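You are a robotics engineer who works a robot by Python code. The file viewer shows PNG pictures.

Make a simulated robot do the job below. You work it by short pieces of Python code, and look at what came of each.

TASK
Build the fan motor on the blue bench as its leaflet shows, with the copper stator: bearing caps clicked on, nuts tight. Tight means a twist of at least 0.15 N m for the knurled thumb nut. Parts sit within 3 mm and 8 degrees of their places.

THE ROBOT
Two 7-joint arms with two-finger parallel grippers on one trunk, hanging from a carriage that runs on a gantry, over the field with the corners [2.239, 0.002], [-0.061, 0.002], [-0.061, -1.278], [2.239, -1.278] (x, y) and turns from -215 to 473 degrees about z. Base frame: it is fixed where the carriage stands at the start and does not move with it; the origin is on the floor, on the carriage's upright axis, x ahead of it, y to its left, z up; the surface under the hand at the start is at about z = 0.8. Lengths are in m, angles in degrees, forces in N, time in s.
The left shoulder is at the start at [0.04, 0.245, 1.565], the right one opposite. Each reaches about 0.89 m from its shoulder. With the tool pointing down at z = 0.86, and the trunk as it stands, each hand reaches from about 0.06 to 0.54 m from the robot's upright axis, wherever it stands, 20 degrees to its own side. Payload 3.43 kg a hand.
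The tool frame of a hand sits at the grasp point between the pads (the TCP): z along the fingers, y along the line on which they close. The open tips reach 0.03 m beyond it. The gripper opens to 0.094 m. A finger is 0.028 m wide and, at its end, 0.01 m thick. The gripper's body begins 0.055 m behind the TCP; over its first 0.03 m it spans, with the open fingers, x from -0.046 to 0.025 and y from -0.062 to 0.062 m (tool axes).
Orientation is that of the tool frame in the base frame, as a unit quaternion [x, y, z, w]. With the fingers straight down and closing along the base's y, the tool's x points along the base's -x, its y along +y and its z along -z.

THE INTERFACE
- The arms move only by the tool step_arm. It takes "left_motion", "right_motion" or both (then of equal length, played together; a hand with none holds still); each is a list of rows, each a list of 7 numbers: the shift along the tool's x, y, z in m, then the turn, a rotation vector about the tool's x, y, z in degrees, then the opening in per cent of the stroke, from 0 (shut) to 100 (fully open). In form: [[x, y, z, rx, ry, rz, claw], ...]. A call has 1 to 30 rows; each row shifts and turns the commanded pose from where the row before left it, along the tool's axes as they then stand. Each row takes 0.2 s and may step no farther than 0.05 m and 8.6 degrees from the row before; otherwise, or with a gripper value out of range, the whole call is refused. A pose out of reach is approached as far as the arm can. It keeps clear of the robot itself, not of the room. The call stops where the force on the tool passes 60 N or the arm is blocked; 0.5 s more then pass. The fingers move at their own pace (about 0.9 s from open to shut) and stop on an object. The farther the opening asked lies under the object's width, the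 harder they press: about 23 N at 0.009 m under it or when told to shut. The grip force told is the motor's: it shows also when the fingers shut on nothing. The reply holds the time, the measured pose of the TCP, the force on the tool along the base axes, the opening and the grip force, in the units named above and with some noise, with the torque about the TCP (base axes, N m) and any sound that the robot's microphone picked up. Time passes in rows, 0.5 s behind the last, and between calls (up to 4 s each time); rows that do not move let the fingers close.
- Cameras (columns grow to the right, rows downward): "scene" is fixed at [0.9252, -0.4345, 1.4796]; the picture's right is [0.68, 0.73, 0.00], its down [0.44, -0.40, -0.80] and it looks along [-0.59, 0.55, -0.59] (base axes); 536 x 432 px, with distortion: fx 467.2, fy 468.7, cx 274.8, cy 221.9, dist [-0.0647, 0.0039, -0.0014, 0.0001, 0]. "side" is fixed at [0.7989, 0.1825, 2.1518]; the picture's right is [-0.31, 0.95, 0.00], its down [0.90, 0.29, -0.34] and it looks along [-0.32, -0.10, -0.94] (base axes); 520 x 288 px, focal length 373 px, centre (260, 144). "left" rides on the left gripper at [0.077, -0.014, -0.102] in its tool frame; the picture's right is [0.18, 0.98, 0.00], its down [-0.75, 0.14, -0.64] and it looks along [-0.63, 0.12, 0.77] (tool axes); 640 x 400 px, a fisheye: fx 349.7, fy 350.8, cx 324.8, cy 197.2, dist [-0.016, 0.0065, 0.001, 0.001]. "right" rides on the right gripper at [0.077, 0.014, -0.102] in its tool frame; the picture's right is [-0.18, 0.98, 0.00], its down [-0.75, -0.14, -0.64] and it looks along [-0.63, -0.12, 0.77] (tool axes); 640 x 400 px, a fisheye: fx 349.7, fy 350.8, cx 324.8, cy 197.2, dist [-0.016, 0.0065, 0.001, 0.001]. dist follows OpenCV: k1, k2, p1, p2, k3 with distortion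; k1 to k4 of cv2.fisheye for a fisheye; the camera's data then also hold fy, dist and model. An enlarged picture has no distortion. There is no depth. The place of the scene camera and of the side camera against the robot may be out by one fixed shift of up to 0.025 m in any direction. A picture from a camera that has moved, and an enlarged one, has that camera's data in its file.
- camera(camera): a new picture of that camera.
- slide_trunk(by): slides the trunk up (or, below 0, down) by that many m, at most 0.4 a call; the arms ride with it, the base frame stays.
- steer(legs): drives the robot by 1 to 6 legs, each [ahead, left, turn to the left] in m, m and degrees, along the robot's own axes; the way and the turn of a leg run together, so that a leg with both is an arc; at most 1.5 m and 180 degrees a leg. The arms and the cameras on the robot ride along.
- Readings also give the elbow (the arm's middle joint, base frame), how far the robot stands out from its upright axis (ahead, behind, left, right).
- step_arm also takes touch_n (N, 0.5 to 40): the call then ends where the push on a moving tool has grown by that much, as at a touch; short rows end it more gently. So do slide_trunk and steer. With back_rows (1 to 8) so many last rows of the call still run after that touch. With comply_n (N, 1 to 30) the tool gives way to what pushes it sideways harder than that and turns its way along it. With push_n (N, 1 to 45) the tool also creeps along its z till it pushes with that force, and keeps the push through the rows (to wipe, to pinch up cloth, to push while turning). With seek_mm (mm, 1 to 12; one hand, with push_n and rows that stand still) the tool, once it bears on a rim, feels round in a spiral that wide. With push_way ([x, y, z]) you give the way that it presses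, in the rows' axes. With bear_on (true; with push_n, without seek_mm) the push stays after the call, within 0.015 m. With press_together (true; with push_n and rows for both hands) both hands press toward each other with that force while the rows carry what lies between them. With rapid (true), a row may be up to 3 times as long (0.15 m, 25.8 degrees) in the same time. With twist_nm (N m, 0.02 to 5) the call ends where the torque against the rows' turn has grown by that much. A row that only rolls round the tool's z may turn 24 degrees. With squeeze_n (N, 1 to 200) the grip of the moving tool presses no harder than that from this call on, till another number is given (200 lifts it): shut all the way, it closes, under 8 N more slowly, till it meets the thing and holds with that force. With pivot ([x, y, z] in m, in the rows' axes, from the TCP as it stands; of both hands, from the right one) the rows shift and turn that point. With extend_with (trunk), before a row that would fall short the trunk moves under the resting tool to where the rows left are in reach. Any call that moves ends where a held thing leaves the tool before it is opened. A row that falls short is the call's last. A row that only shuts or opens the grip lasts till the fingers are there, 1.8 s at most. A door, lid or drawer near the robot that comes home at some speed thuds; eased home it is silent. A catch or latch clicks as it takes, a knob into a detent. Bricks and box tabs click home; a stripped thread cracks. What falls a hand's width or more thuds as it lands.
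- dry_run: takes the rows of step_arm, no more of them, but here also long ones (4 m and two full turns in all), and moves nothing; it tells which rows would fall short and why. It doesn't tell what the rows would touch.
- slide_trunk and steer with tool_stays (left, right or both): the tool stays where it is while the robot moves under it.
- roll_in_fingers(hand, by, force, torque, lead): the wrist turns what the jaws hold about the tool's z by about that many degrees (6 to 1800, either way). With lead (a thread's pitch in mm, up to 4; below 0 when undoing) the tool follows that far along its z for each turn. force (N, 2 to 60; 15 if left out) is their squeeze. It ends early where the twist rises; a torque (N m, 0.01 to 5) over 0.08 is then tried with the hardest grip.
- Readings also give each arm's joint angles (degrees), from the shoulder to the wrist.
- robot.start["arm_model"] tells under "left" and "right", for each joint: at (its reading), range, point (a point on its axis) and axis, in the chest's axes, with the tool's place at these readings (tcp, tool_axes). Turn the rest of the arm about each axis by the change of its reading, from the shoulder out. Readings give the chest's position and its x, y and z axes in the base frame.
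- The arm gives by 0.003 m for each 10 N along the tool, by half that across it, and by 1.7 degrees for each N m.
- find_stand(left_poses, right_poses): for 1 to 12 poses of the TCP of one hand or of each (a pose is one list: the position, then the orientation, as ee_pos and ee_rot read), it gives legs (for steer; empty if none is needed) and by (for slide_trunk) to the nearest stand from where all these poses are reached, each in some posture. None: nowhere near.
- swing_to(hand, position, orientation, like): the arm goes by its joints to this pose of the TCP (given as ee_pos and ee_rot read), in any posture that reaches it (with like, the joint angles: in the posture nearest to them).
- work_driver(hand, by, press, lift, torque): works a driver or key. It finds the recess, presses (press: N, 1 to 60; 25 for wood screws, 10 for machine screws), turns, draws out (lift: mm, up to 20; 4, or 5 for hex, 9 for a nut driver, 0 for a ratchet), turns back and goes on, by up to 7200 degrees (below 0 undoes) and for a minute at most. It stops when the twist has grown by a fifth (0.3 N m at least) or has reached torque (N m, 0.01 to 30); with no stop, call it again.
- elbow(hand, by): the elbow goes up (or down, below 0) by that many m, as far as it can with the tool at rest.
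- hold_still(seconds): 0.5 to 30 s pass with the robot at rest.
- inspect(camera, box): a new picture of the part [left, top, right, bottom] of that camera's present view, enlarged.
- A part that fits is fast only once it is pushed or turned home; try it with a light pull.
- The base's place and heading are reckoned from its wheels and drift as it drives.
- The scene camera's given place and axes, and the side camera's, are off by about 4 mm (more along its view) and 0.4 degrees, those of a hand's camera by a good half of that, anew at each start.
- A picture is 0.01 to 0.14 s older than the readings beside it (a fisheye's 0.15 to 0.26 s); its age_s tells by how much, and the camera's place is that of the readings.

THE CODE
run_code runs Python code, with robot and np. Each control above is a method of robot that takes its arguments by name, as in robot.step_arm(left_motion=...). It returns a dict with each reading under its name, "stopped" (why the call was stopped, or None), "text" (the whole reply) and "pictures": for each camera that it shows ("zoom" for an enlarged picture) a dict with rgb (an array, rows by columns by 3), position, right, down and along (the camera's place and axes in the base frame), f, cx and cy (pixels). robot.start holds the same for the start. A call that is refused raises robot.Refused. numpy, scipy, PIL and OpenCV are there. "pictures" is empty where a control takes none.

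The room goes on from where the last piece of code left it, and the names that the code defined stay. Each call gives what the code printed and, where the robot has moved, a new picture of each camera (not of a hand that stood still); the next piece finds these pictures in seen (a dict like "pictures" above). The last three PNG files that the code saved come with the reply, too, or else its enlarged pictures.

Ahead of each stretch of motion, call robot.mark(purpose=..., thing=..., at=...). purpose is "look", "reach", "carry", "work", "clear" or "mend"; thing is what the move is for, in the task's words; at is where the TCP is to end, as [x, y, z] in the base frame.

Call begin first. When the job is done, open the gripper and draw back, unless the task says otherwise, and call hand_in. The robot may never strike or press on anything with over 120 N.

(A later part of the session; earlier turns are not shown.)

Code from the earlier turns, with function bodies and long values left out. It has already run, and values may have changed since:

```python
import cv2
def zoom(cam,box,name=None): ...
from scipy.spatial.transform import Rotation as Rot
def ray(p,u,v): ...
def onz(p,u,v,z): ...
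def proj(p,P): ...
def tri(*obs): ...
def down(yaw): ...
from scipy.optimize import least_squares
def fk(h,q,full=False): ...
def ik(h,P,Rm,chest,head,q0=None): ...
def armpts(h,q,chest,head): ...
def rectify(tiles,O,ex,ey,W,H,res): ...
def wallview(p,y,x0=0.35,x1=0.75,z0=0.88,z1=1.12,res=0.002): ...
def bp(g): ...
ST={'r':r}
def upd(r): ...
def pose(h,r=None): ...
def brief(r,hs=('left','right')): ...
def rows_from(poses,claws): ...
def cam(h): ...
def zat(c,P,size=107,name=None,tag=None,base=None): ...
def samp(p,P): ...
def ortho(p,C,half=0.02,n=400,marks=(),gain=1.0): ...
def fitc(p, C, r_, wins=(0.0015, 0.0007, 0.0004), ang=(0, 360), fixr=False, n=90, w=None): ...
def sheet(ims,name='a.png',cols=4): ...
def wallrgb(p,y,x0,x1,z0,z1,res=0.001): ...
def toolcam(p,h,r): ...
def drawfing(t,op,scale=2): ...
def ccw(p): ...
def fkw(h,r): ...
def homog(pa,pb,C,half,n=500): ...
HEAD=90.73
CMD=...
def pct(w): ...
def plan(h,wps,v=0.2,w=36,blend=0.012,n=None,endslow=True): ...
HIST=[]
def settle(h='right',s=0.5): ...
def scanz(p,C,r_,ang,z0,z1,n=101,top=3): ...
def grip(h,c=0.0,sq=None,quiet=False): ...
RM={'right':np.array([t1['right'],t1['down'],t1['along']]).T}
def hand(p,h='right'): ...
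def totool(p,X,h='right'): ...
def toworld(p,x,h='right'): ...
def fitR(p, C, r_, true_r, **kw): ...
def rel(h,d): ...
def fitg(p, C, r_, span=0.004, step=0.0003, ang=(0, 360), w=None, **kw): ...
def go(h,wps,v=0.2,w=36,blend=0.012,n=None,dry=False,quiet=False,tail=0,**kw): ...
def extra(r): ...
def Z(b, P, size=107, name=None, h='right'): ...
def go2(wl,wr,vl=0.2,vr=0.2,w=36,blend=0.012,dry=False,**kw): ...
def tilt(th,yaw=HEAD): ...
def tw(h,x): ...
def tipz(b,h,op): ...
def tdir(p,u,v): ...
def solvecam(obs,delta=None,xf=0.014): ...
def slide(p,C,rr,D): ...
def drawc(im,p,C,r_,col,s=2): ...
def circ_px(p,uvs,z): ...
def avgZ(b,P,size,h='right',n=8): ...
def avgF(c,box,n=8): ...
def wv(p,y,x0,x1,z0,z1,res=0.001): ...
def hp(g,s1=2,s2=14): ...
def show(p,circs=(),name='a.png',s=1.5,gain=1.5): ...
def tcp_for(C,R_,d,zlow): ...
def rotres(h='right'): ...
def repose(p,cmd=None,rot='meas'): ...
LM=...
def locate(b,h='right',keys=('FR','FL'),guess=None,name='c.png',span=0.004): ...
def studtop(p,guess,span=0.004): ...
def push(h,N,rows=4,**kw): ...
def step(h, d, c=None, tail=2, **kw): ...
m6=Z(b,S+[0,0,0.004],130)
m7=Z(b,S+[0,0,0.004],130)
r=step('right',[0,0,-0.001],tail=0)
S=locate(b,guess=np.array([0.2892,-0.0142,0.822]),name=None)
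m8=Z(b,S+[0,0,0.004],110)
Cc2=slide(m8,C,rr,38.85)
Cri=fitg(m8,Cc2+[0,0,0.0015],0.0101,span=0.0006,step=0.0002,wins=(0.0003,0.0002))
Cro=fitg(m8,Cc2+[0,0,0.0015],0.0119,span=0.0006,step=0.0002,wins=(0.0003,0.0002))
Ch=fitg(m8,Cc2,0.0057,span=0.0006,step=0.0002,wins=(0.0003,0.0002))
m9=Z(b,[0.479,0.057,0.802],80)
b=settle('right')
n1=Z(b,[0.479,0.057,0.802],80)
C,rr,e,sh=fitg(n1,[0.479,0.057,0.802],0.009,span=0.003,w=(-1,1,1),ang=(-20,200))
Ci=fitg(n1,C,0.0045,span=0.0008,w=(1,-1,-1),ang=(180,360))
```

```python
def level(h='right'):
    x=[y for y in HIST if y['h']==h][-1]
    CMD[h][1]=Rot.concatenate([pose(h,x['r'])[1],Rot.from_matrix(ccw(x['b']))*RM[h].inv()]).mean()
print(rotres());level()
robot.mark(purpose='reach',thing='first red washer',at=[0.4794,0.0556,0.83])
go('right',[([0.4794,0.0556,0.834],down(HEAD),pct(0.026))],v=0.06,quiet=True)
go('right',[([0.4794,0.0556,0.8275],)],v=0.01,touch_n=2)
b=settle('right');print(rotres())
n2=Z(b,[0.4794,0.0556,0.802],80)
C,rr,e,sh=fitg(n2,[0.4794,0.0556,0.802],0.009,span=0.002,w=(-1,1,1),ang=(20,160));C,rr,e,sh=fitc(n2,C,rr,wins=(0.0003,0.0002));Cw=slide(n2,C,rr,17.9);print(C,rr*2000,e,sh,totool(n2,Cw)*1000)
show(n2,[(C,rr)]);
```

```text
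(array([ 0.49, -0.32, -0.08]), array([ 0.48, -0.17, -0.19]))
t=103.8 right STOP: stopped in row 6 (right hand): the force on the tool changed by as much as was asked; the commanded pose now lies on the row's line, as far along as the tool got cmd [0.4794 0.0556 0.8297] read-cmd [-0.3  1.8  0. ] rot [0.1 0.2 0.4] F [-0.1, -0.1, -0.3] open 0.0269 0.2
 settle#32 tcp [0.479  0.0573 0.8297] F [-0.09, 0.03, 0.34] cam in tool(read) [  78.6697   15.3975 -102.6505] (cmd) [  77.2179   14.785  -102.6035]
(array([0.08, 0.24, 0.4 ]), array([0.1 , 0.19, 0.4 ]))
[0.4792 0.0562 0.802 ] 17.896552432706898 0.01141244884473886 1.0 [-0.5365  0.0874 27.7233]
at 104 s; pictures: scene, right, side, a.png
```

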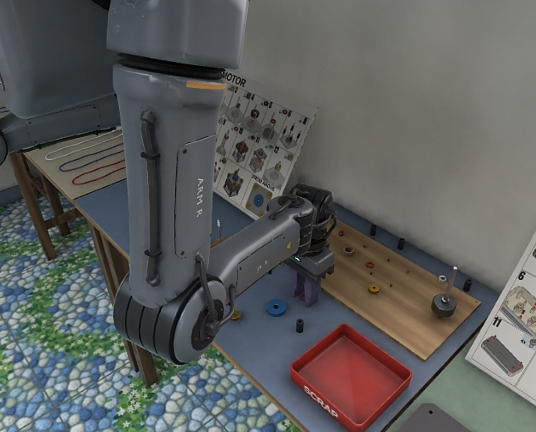

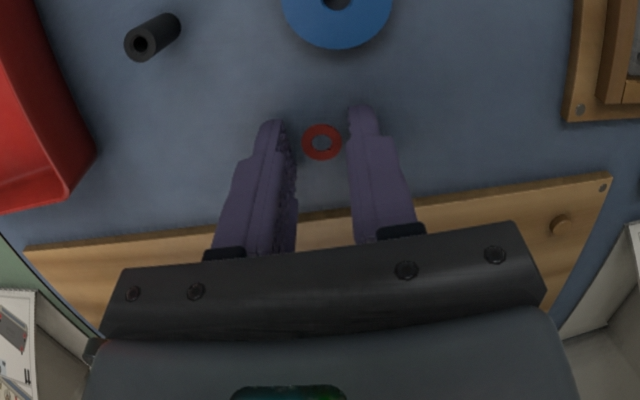

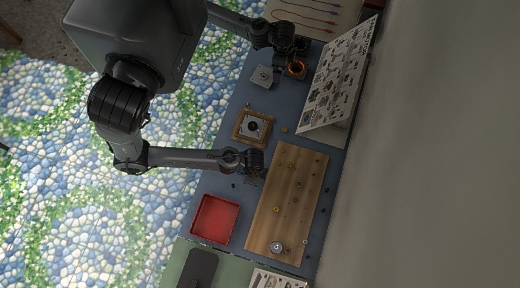

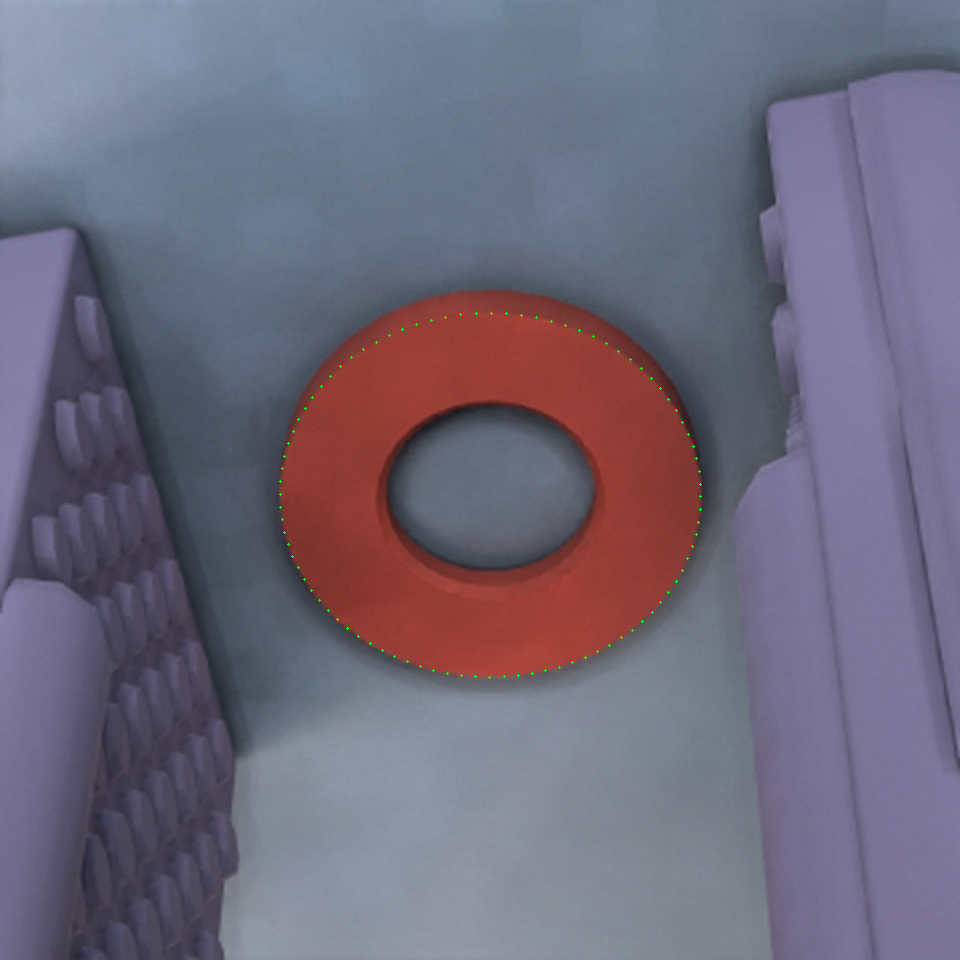

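```python
go('right',[(rel('right',[0,0,0.0003]),None,pct(0.023))],n=1,quiet=True)
grip('right',0,8,quiet=True);print(ST['r']['right_opening'],ST['r']['right_grasp_force'])
robot.mark(purpose='carry',thing='first red washer into the recess of the black cap',at=[0.289,-0.0135,0.862])
go('right',[([0.476,0.055,0.852],),([0.40,0.0,0.872],),([0.37,-0.0135,0.872],),([0.296,-0.0135,0.87],),([0.289,-0.0135,0.8635],)],v=0.18,blend=0.006)
b=settle('right');print(ST['r']['right_opening'],ST['r']['right_grasp_force'],rotres())
S=locate(b,guess=np.array([0.2888,-0.0138,0.822]))
n3=Z(b,tw('right',[0,0,0.032]),110)
C,rr,e,sh=fitg(n3,tw('right',[-0.0005,0,0.028]),0.009,span=0.001,w=(-1,1,1),ang=(50,140),fixr=True);C,rr,e,sh=fitc(n3,C,rr,wins=(0.0003,0.0002),ang=[(40,140),(220,320)]);Cw=slide(n3,C,rr,17.9);wash_t=totool(n3,Cw);print(C,rr*2000,e,sh,wash_t*1000)
CAPREL=np.array([0.00025,0.00075,0.0035])
Cri=fitg(n3,S+CAPREL+[0,0,0.0015],0.01196,span=0.0008,step=0.0002,wins=(0.0003,0.0002),ang=(225,315),fixr=True);print('ring out',Cri,'by studs',S+CAPREL)
print('err',(Cw-S-CAPREL)*1000)
show(n3,[(C,rr),(S+CAPREL,0.0194),(S+CAPREL+[0,0,0.0015],0.01016)],gain=2);
```

```text
0.0173 6.8
t=108.2 right   cmd [ 0.289  -0.0135  0.8635] read-cmd [-1.5  0.7  1. ] rot [-0.1  0.2  0.2] F [-0.1, -0.1, -0.4] open 0.0173 6.2
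 settle#33 tcp [ 0.2875 -0.0128  0.8646] F [-0.06, -0.25, 0.22] cam in tool(read) [  79.1231   14.065  -101.8959] (cmd) [  78.3216   14.499  -103.2   ]
0.0173 6.4 (array([-0.08,  0.4 ,  0.24]), array([-0.09,  0.32,  0.26]))
 seat by studs [ 0.2897 -0.0136  0.8213] res [(0.04, 1.0), (0.04, 0.98)]
[ 0.2898 -0.0141  0.8355] 17.710982440396442 0.09878430362333414 0.7205882352941176 [-0.2522 -1.1742 29.4049]
ring out (array([ 0.2907, -0.0118,  0.8263]), 0.01196, 0.06972461870148344, 0.8) by studs [ 0.29   -0.0129  0.8248]
err [ 0.021  -0.4001  9.2625]
at 109 s; pictures: scene, right, side, c.png, a.png
```

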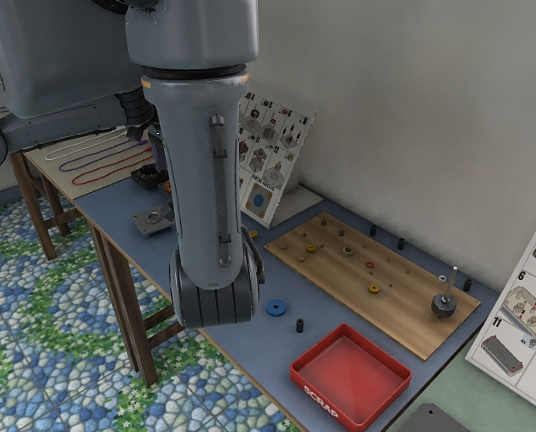

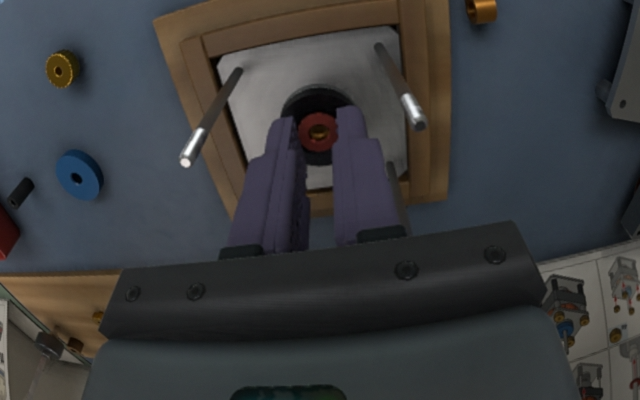

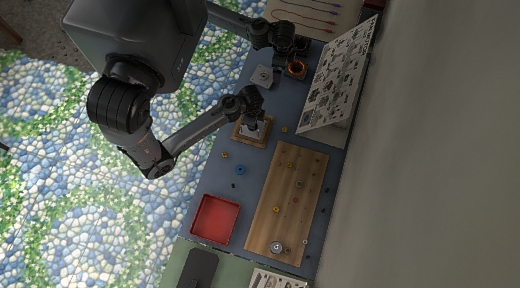

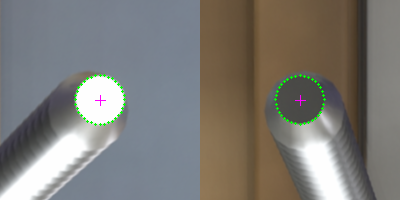

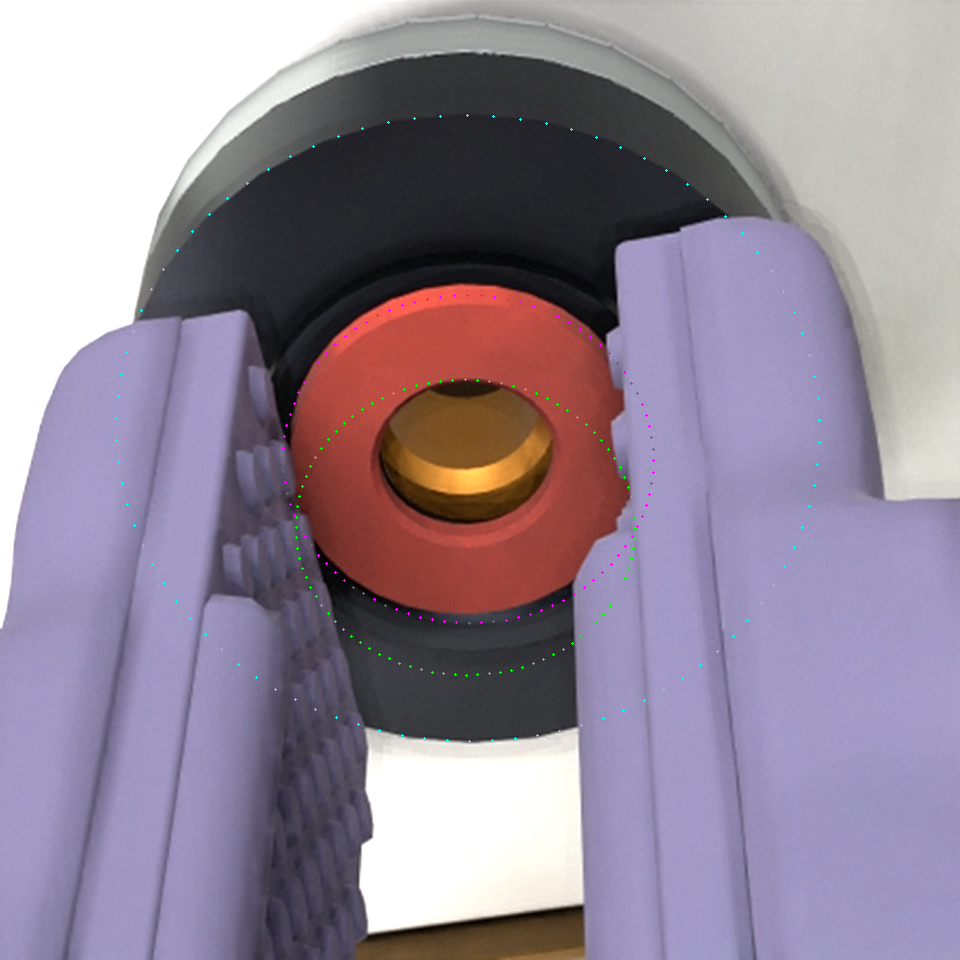

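```python
def fit3(p,C,r_,ang=(0,360),win=0.0005,w=None,nrm=(0,0),iters=3,fixtilt=False):
    # circle of known radius with free centre and tilt; returns centre, tilt (deg about x,y), residual
    x=np.r_[np.array(C,float),nrm[0],nrm[1]]
    a=np.radians(np.arange(ang[0],ang[1],3.)) if np.isscalar(ang[0]) else np.radians(np.concatenate([np.arange(u,v,3.) for u,v in ang]))
    U=np.stack([np.cos(a),np.sin(a),0*a],1);o=p['position']
    for it in range(iters):
        R_=Rot.from_rotvec([x[3],x[4],0],degrees=True);Uw=R_.apply(U);t=np.linspace(-win,win,41)
        S_=samp(p,x[:3]+Uw[:,None,:]*(r_+t)[None,:,None]);G=np.gradient(S_,axis=1)
        G=np.linalg.norm(G,axis=2) if w is None else np.clip(G@np.array(w,float),0,None)
        G=np.nan_to_num(G);k=np.clip(G[:,1:-1].argmax(1)+1,1,39);i=np.arange(len(a))
        y0,y1,y2=G[i,k-1],G[i,k],G[i,k+1];den=y0-2*y1+y2;dk=np.where(den<-1e-9,0.5*(y0-y2)/np.minimum(den,-1e-9),0).clip(-1,1)
        D=x[:3]+Uw*(r_+t[k]+dk*(t[1]-t[0]))[:,None]-o
        def f(y):
            n_=Rot.from_rotvec([y[3],y[4],0],degrees=True).apply([0,0,1]);Q=o+D*((y[:3]-o)@n_/(D@n_))[:,None]
            return np.r_[(np.linalg.norm(Q-y[:3],axis=1)-r_)*1000,(y[3:]-nrm)*(10 if fixtilt else 0.002)]
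        s=least_squares(f,x,loss='cauchy',f_scale=0.06,x_scale=[1e-3]*3+[1,1]);x=s.x;win=max(win*0.6,0.0002)
    return x[:3],x[3:],float(np.median(np.abs(s.fun)))
C0,r0=circ_px(n3,np.array([(350,345),(465,304),(570,340),(360,572),(465,612),(560,588)])/1.5,0.8355);C0=slide(n3,C0,r0,17.9);print(C0)
Cw,tl_,e=fit3(n3,C0,0.00895,ang=[(50,150),(200,325)]);print(Cw,tl_,e,totool(n3,Cw)*1000)
Cw,tl_,e=fit3(n3,C0,0.00895,ang=[(50,150),(200,325)],fixtilt=True);wash_t=totool(n3,Cw);print(Cw,tl_,e,wash_t*1000)
print('err',(Cw-S-CAPREL)*1000)
show(n3,[(Cw,0.00895),(Cw-[0,0,0.002],0.00895),(Cw,0.0048)],gain=1.5);
```

```text
[ 0.2892 -0.0169  0.8335]
[ 0.2889 -0.0188  0.8368] [-1.1364 -2.4624] 0.026342560300012495 [ 5.2286  0.0008 26.7107]
[ 0.289  -0.0181  0.8355] [-0.0001 -0.0003] 0.062465205670985714 [ 4.5173 -0.074  28.0249]
err [-0.9884 -5.1856 10.6564]
at 109 s; pictures: a.png
```

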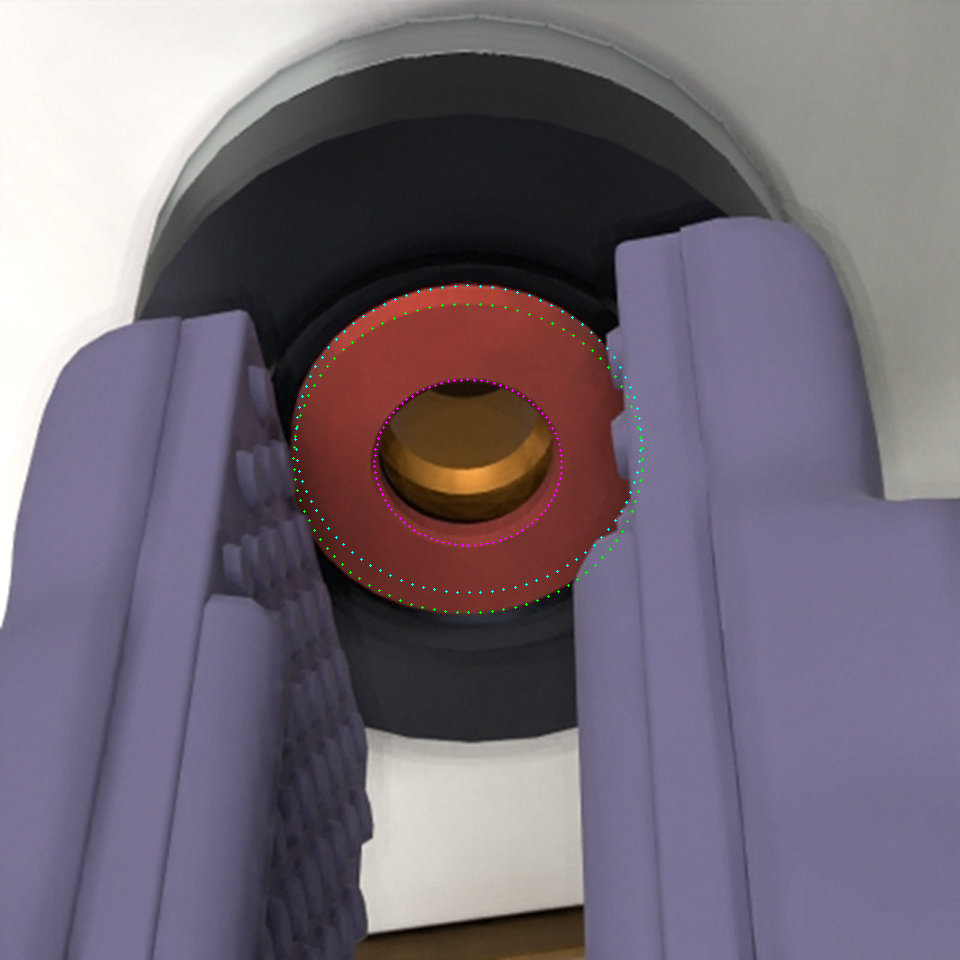

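```python
robot.mark(purpose='carry',thing='first red washer into the recess of the black cap',at=list(rel('right',[0.001,0.005,-0.007])))
go('right',[(rel('right',[0.001,0.005,-0.0055]),)],v=0.02,n=3,quiet=True)
b=settle('right')
S=locate(b,guess=S,name=None)
n4=Z(b,tw('right',[0.004,0,0.030]),110)
Cw,tl_,e=fit3(n4,tw('right',wash_t),0.00895,ang=[(50,150),(200,325)],fixtilt=True);print(Cw,tl_,e,totool(n4,Cw)*1000)
print('err',(Cw-S-CAPREL)*1000)
show(n4,[(Cw,0.00895),(S+CAPREL,0.0194),(S+CAPREL+[0,0,0.0015],0.01196)],gain=2);
```

```text
settle#34 tcp [ 0.2908 -0.0085  0.859 ] F [0.21, 0.06, -0.43] cam in tool(read) [  77.1081   14.9309 -101.8925] (cmd) [  77.0396   13.0826 -103.1   ]
 seat by studs [ 0.2887 -0.0135  0.8214] res [(0.06, 1.0), (0.06, 0.98)]
[ 0.2902 -0.0132  0.8303] [-0.     -0.0003] 0.05867489458617498 [ 4.6739 -0.2768 27.686 ]
err [ 1.2764 -0.4983  5.4522]
at 110 s; pictures: scene, right, side, a.png
```

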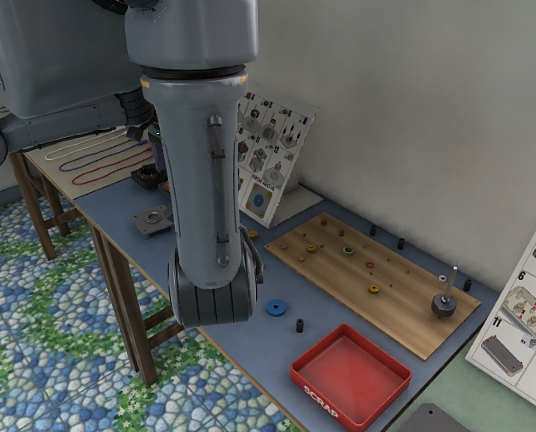

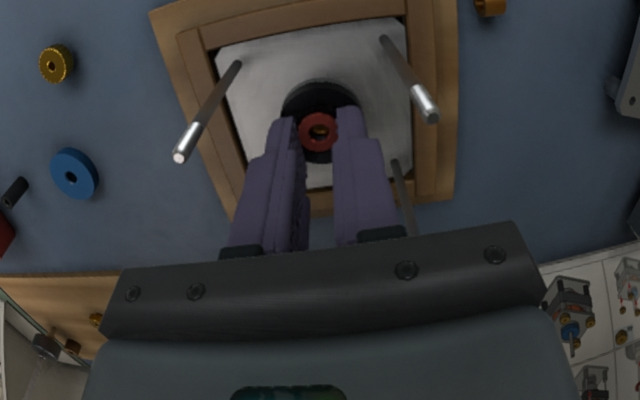

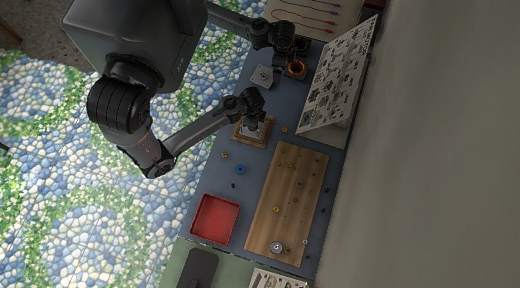

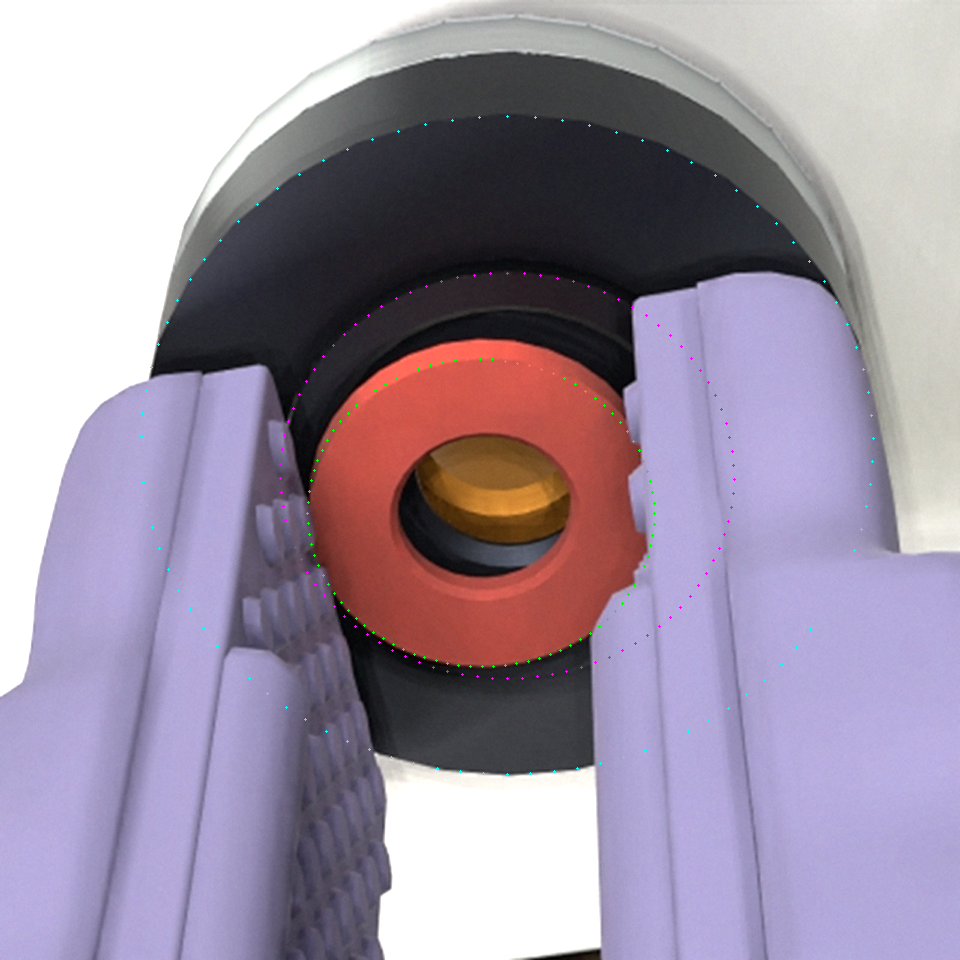

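```python
go('right',[(rel('right',[-0.0009,0.0003,-0.0013]),)],v=0.02,n=2,quiet=True)
b=settle('right')
S=locate(b,guess=S,name=None)
n4=Z(b,tw('right',[0.004,0,0.030]),110)
Cw,tl_,e=fit3(n4,tw('right',wash_t),0.00895,ang=[(50,150),(200,325)],fixtilt=True);print(Cw,tl_,e,totool(n4,Cw)*1000)
print('err',(Cw-S-CAPREL)*1000)
show(n4,[(Cw,0.00895),(S+CAPREL,0.0194),(S+CAPREL+[0,0,0.0015],0.01196)],gain=2);
```

```text
settle#35 tcp [ 0.2888 -0.0077  0.8583] F [-0.14, -0.16, -0.36] cam in tool(read) [  78.82     14.2613 -102.0949] (cmd) [  78.2344   13.4978 -103.9   ]
 seat by studs [ 0.2892 -0.0132  0.821 ] res [(0.04, 1.0), (0.04, 1.0)]
[ 0.2892 -0.0133  0.8296] [-0.     -0.0001] 0.10582611690920005 [ 5.0299 -0.2336 27.1174]
err [-0.1557 -0.8319  5.0535]
at 111 s; pictures: scene, side, a.png
```

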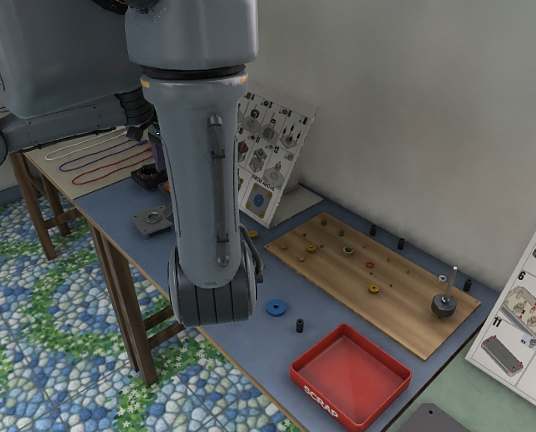

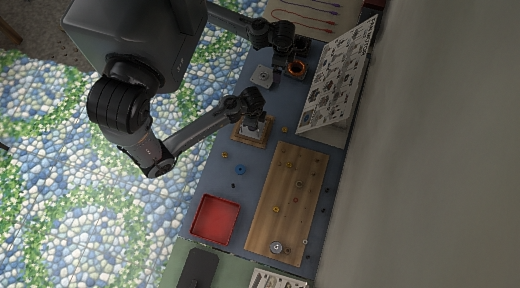

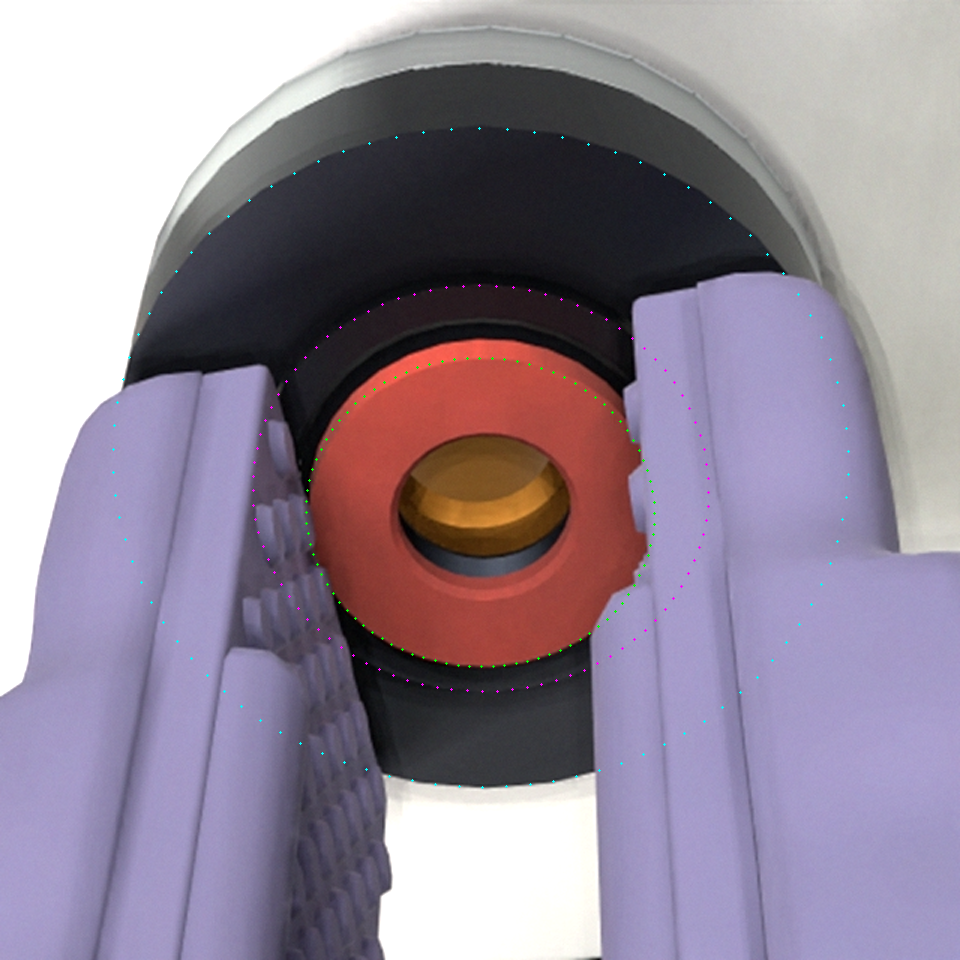

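```python
go('right',[(rel('right',[0,0.0001,-0.002]),)],v=0.006,touch_n=2)
robot.mark(purpose='clear',thing='first red washer',at=list(rel('right',[0,0,0.02])))
grip('right',pct(0.024),quiet=True)
go('right',[(rel('right',[0,0,0.02]),None,pct(0.03))],v=0.08,quiet=True)
b=settle('right')
S=locate(b,guess=S,name=None)
n5=Z(b,S+[0,0,0.005],100)
Cw,tl_,e=fit3(n5,fitg(n5,S+CAPREL+[0,0,0.002],0.00895,span=0.002,w=(-1,1,1),ang=(20,160),fixr=True)[0],0.00895);print(Cw,tl_,e,'rel cap',(Cw-S-CAPREL)*1000)
show(n5,[(Cw,0.00895)],gain=1.8);
n6=Z(b,[0.533,-0.012,0.82],80)
```

```text
t=112.2 right STOP: stopped in row 3 (right hand): the force on the tool changed by as much as was asked; the commanded pose now lies on the row's line, as far along as the tool got cmd [ 0.2891 -0.0082  0.8567] read-cmd [-0.2  0.5  1. ] rot [-0.1  0.4  0.2] F [0.7, -0.7, 0.6] open 0.0173 6.1
 settle#36 tcp [ 0.2892 -0.008   0.8768] F [-0.05, -0.09, 0.31] cam in tool(read) [  76.2105   14.9276 -103.5937] (cmd) [  75.9307   13.7685 -103.9   ]
 seat by studs [ 0.289  -0.0139  0.8225] res [(0.05, 1.0), (0.05, 1.0)]
[ 0.2893 -0.0141  0.8282] [ 2.5315 -0.3263] 0.024072494123778335 rel cap [-0.0152 -0.9695  2.2836]
at 114 s; pictures: scene, right, side, a.png
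```

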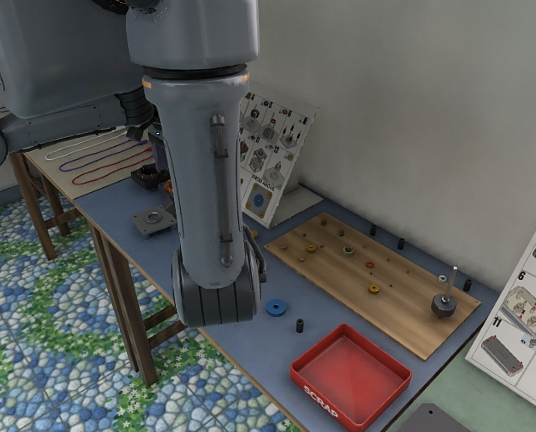

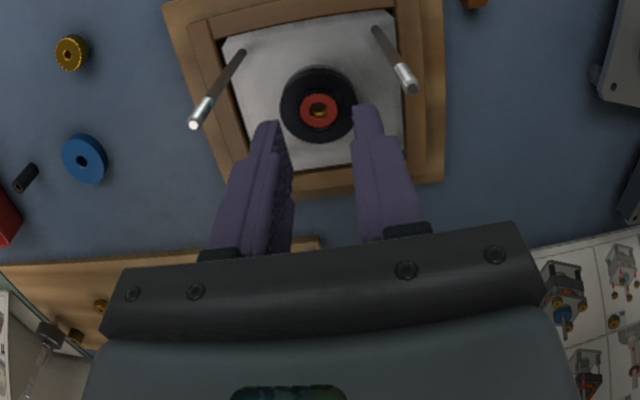

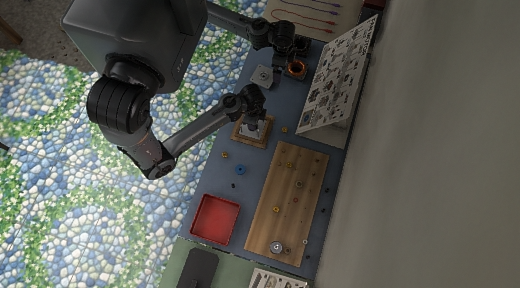

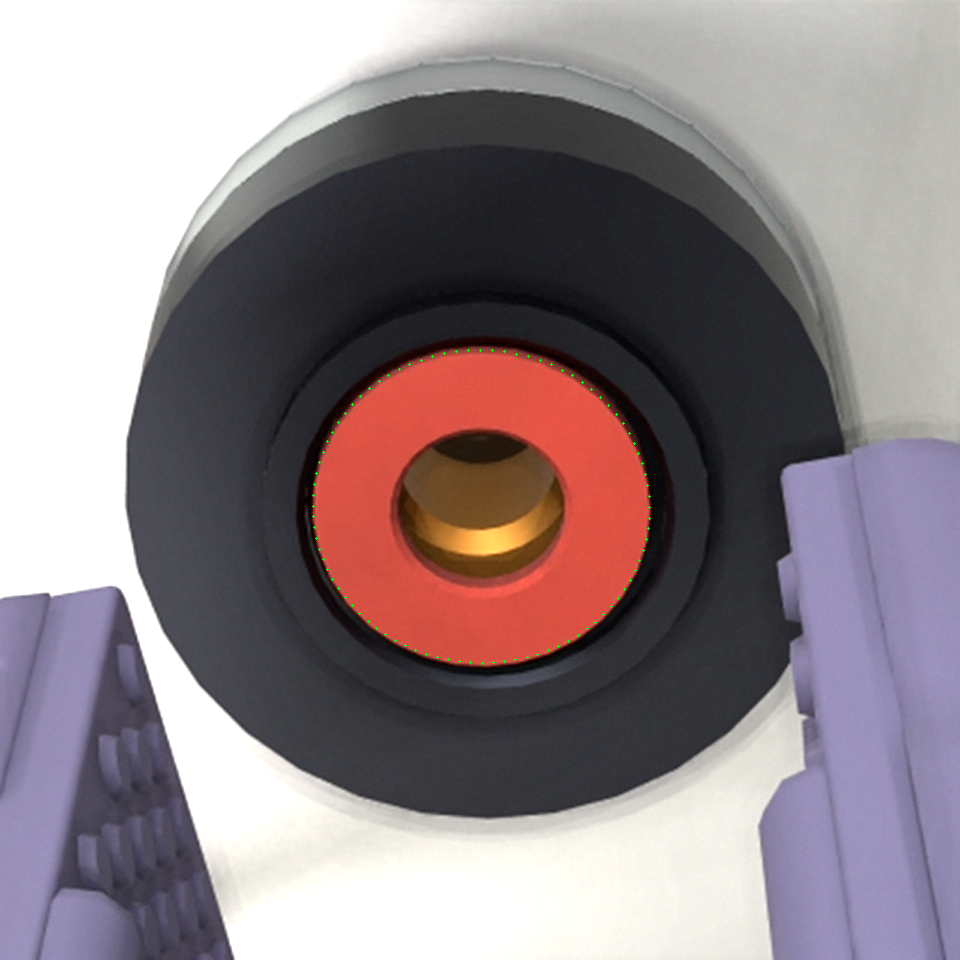

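```python
level()
robot.mark(purpose='reach',thing='first spacer',at=[0.532,-0.012,0.88])
go('right',[([0.31,-0.011,0.88],),([0.40,-0.012,0.885],),([0.532,-0.012,0.882],down(HEAD),pct(0.028))],v=0.22,blend=0.008)
b=settle('right');print(rotres())
o1=Z(b,[0.532,-0.012,0.815],80)
C,rr,e,sh=fitg(o1,[0.532,-0.012,0.825],0.006,span=0.006,ang=(0,180),w=(1,1,1));print(C,rr*2000,e,sh)
print(scanz(o1,C,rr,(230,310),0.79,0.815))
show(o1,[(C,rr)],gain=2);
```

```text
t=116.5 right   cmd [ 0.532 -0.012  0.882] read-cmd [-2.5  1.4  2.6] rot [ 0.  -0.2 -0.1] F [-0.6, -0.7, -0.4] open 0.0302 0.1
 settle#37 tcp [ 0.5295 -0.0107  0.8845] F [0.62, -0.49, -0.02] cam in tool(read) [  78.7517   13.4056 -101.2371] (cmd) [  77.3988   16.2874 -103.7   ]
(array([ 0.  , -0.16, -0.08]), array([ 0.04, -0.06, -0.15]))
[ 0.5317 -0.0096  0.825 ] 12.763008574567895 0.0118902310196887 1.0
[(np.float64(0.8002), 21.8), (np.float64(0.8012), 2.7), (np.float64(0.7975), 2.0)]
at 117 s; pictures: scene, right, side, a.png
```

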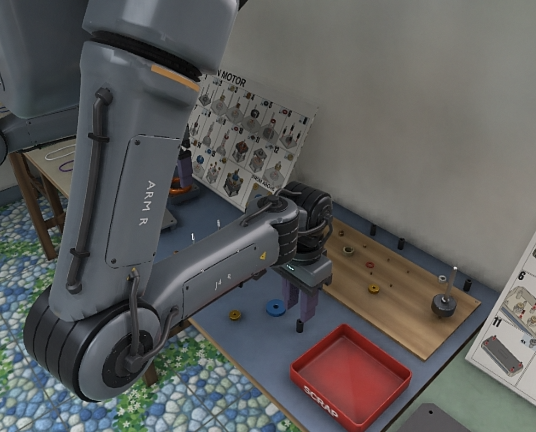

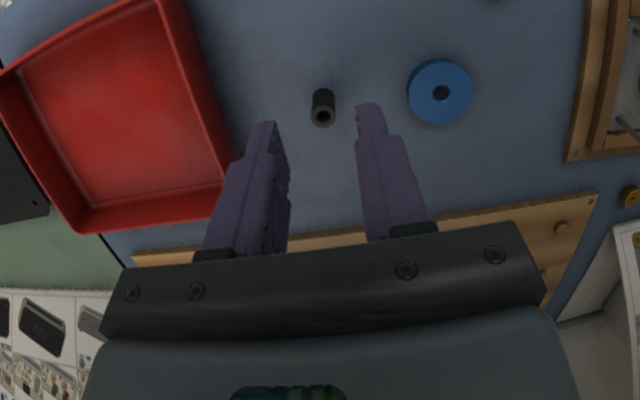

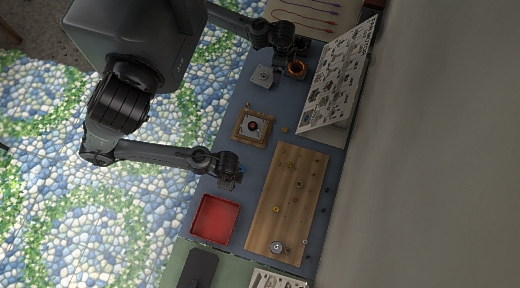

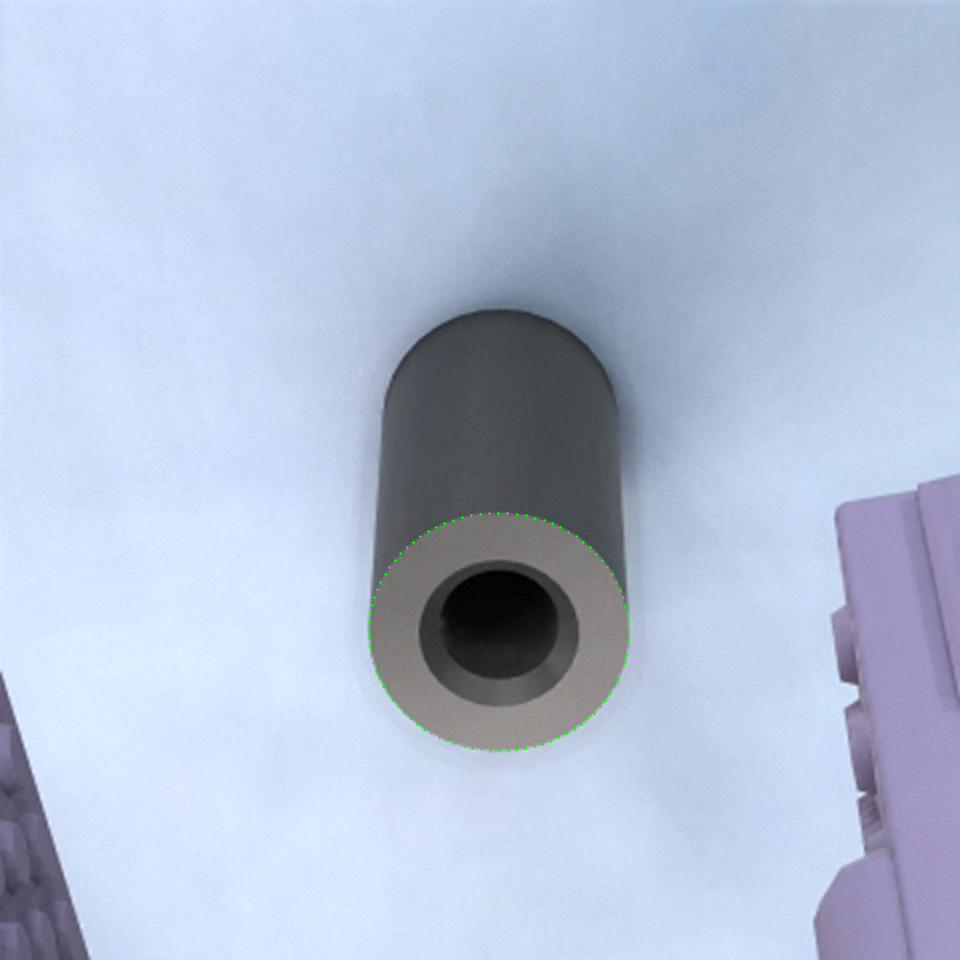

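```python
for hh in LM:
    LM[hh]['BL']=LM[hh]['FR']*[-1,-1,1];LM[hh]['BR']=LM[hh]['FL']*[-1,-1,1]
C,rr,e,sh=fitc(o1,C,rr,wins=(0.0003,));Csp=slide(o1,C,rr,12.92);print(Csp)
robot.mark(purpose='reach',thing='first spacer',at=[Csp[0],Csp[1],Csp[2]+0.02])
go('right',[(Csp+[0,0,0.020],None,pct(0.022))],v=0.1,quiet=True)
grip('right',0,12,quiet=True);print(ST['r']['right_opening'],ST['r']['right_grasp_force'])
b=settle('right')
def heldspacer(b,guess_t,name='a.png'):
    p=Z(b,tw('right',guess_t)-[0,0,0.012],90)
    C,rr,e,sh=fitg(p,toworld(p,guess_t),0.00393,span=0.003,step=0.0002,wins=(0.0003,0.0002),ang=(-60,240))
    C2,r2,e2,sh2=fitg(p,C,0.00646,span=0.0006,step=0.0002,wins=(0.0003,0.0002),ang=[(50,130),(225,330)])
    Cs=slide(p,C2,r2,12.92);zb=scanz(p,Cs,0.00646,(235,315),Cs[2]-0.03,Cs[2]-0.02,top=1)
    print(' spacer top',Cs,'tool',totool(p,Cs)*1000,'d',round(rr*2000,2),round(r2*2000,2),e2,sh2,'len',(Cs[2]-zb[0][0])*1000)
    show(p,[(Cs,0.00646),(Cs-[0,0,0.025],0.00646)],name,s=1,gain=2.2);return totool(p,Cs),p
sp_t,_=heldspacer(b,np.array([0,0,0.02]))
SEAT=np.array([0.2892,-0.0135,0.8217])
stud=SEAT+LM['right']['BL']
hov=stud+[0,0,0.025+0.016]-CMD['right'][1].apply(sp_t)
robot.mark(purpose='carry',thing='first spacer on to the back left stud',at=list(hov))
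go('right',[(rel('right',[-0.005,0,0.04]),),([0.45,0.005,hov[2]+0.004],),(hov+[0.02,0,0.004],),(hov,)],v=0.22,blend=0.012)
b=settle('right')
S=locate(b,keys=('BL','BR'),guess=SEAT)
sp_t,p=heldspacer(b,sp_t,'b.png')
print('err',(toworld(p,sp_t)-S-LM['right']['BL'])*1000)
```

```text
[ 0.5318 -0.0087  0.8233]
0.0122 10.0
 settle#38 tcp [ 0.5322 -0.0086  0.8443] F [0.3, 0.07, -0.26] cam in tool(read) [  78.1643   16.1419 -100.9117] (cmd) [  77.8704   16.0245 -102.0373]
 spacer top [ 0.5347 -0.0052  0.8233] tool [-3.4657 -2.8358 19.9325] d 7.84 12.93 0.10041385935358497 0.6935483870967742 len 29.833248662169854
t=122.2 right   cmd [0.2538 0.0156 0.9507] read-cmd [0.  1.4 0.8] rot [-0.1 -0.2 -0.2] F [-0.6, -0.3, 0.2] open 0.0121 10.9
 settle#39 tcp [0.2541 0.0167 0.9514] F [0.09, -0.3, -0.23] cam in tool(read) [  78.5858   14.4443 -102.5087] (cmd) [  77.3569   14.3697 -103.2975]
 seat by studs [ 0.2932 -0.0097  0.8122] res [(0.53, 0.92), (0.53, 1.0)]
 spacer top [0.2568 0.0173 0.9318] tool [-1.6017 -3.0482 18.8827] d 7.85 13.03 0.08804579385624087 0.6935483870967742 len 28.524488527355118
err [-3.7371 -5.6811 51.5534]
at 123 s; pictures: scene, right, side, a.png, c.png, b.png
```

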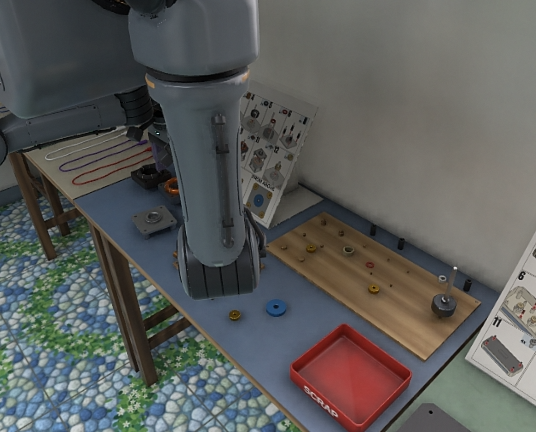

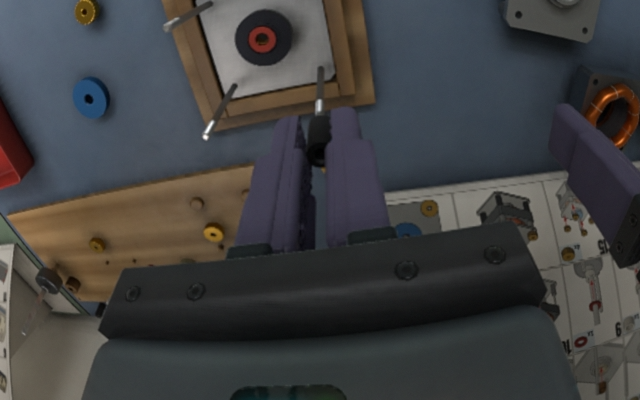

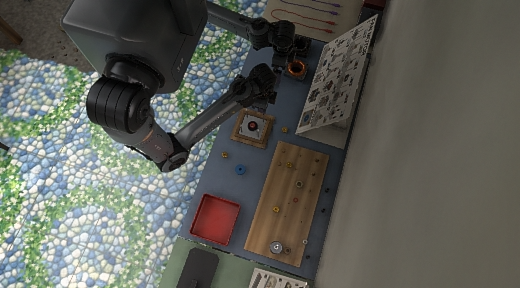

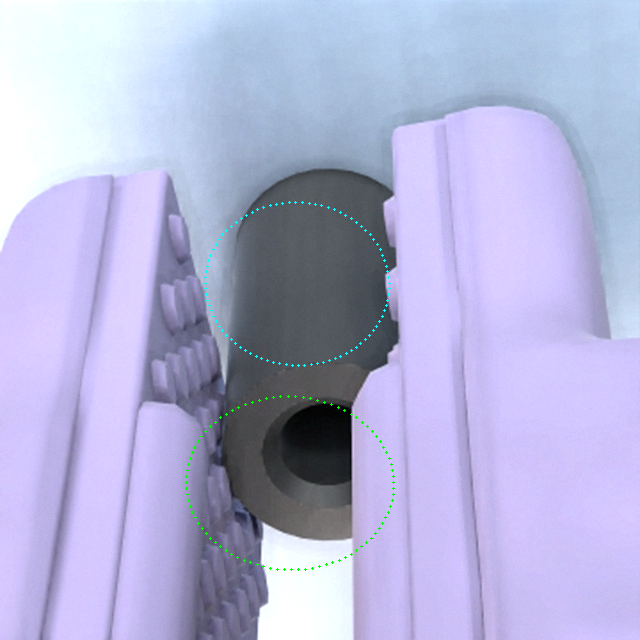

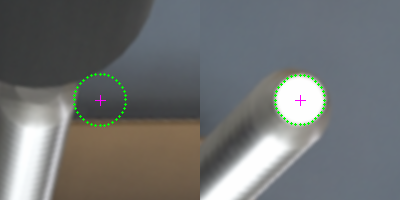

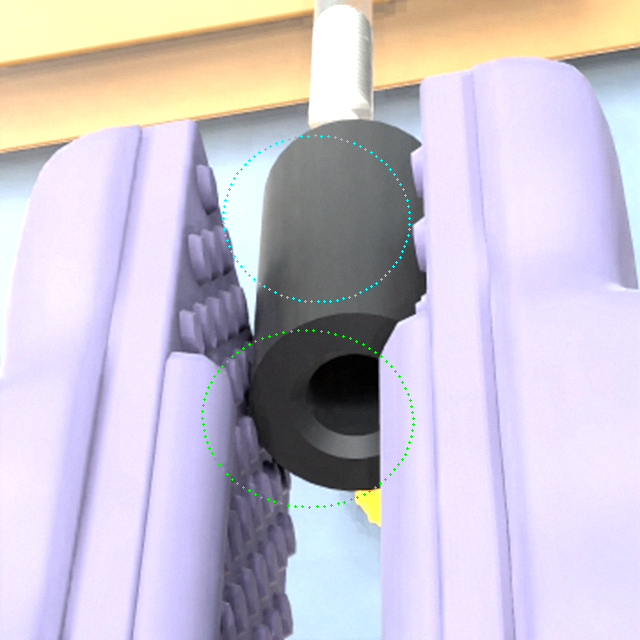

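```python
def maskfing(p):
    a=cv2.GaussianBlur(p['rgb'].astype(np.float32),(0,0),1.5);R_,G_,B_=a[...,0],a[...,1],a[...,2]
    m=((B_>G_*1.18)&(R_>G_*0.98)&(B_>R_*1.12)&(B_>22)).astype(np.uint8)
    m=cv2.morphologyEx(m,cv2.MORPH_OPEN,np.ones((7,7)));m=cv2.dilate(m,np.ones((9,9)))
    f=cv2.GaussianBlur(p['rgb'].astype(np.float32),(0,0),0.8);f[m>0]=np.nan;p['_f']=f;return m
def heldspacer(b,guess_t,name='a.png',span=0.0015):
    p=Z(b,tw('right',guess_t)-[0,0,0.012],90);m=maskfing(p)
    C2,r2,e2,sh2=fitg(p,toworld(p,guess_t),0.00646,span=span,step=0.0002,wins=(0.0003,0.0002),ang=[(40,140),(220,330)])
    Cs=slide(p,C2,r2,12.92)
    Cb,rb,eb,shb=fitg(p,Cs-[0,0,0.025],0.00646,span=0.001,step=0.0002,wins=(0.0003,0.0002),ang=(215,340),fixr=True)
    print(' spacer top tool',totool(p,Cs)*1000,round(r2*2000,2),round(e2,3),round(sh2,2),'bottom-top',(Cb-Cs)*1000,round(shb,2))
    show(p,[(Cs,0.00646),(Cb,0.00646)],name,s=1,gain=2.2);return totool(p,Cb),p
spb_t,p=heldspacer(b,np.array([0,0,0.02]),'b.png')
S=locate(b,keys=('FR','BR'),guess=SEAT)
print('bottom vs stud tip',(toworld(p,spb_t)-S-LM['right']['BL'])*1000)
q=Z(b,S+LM['right']['BL'],70);show(q,[(S+LM['right']['BL'],0.0015),(S+LM['right']['BL']-[0,0,0.001],0.0025),(S+LM['right']['BL']-[0,0,0.014],0.0025)],'a.png',s=1,gain=1);
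```

```text
spacer top tool [-1.1013 -0.0231 19.1491] 13.01 0.013 1.0 bottom-top [  0.094   -0.0651 -25.    ] 1.0
 seat by studs [ 0.2883 -0.0141  0.8223] res [(0.1, 0.98), (0.1, 1.0)]
bottom vs stud tip [-1.7662 -1.8959 16.1433]
at 123 s; pictures: b.png, c.png, a.png
```

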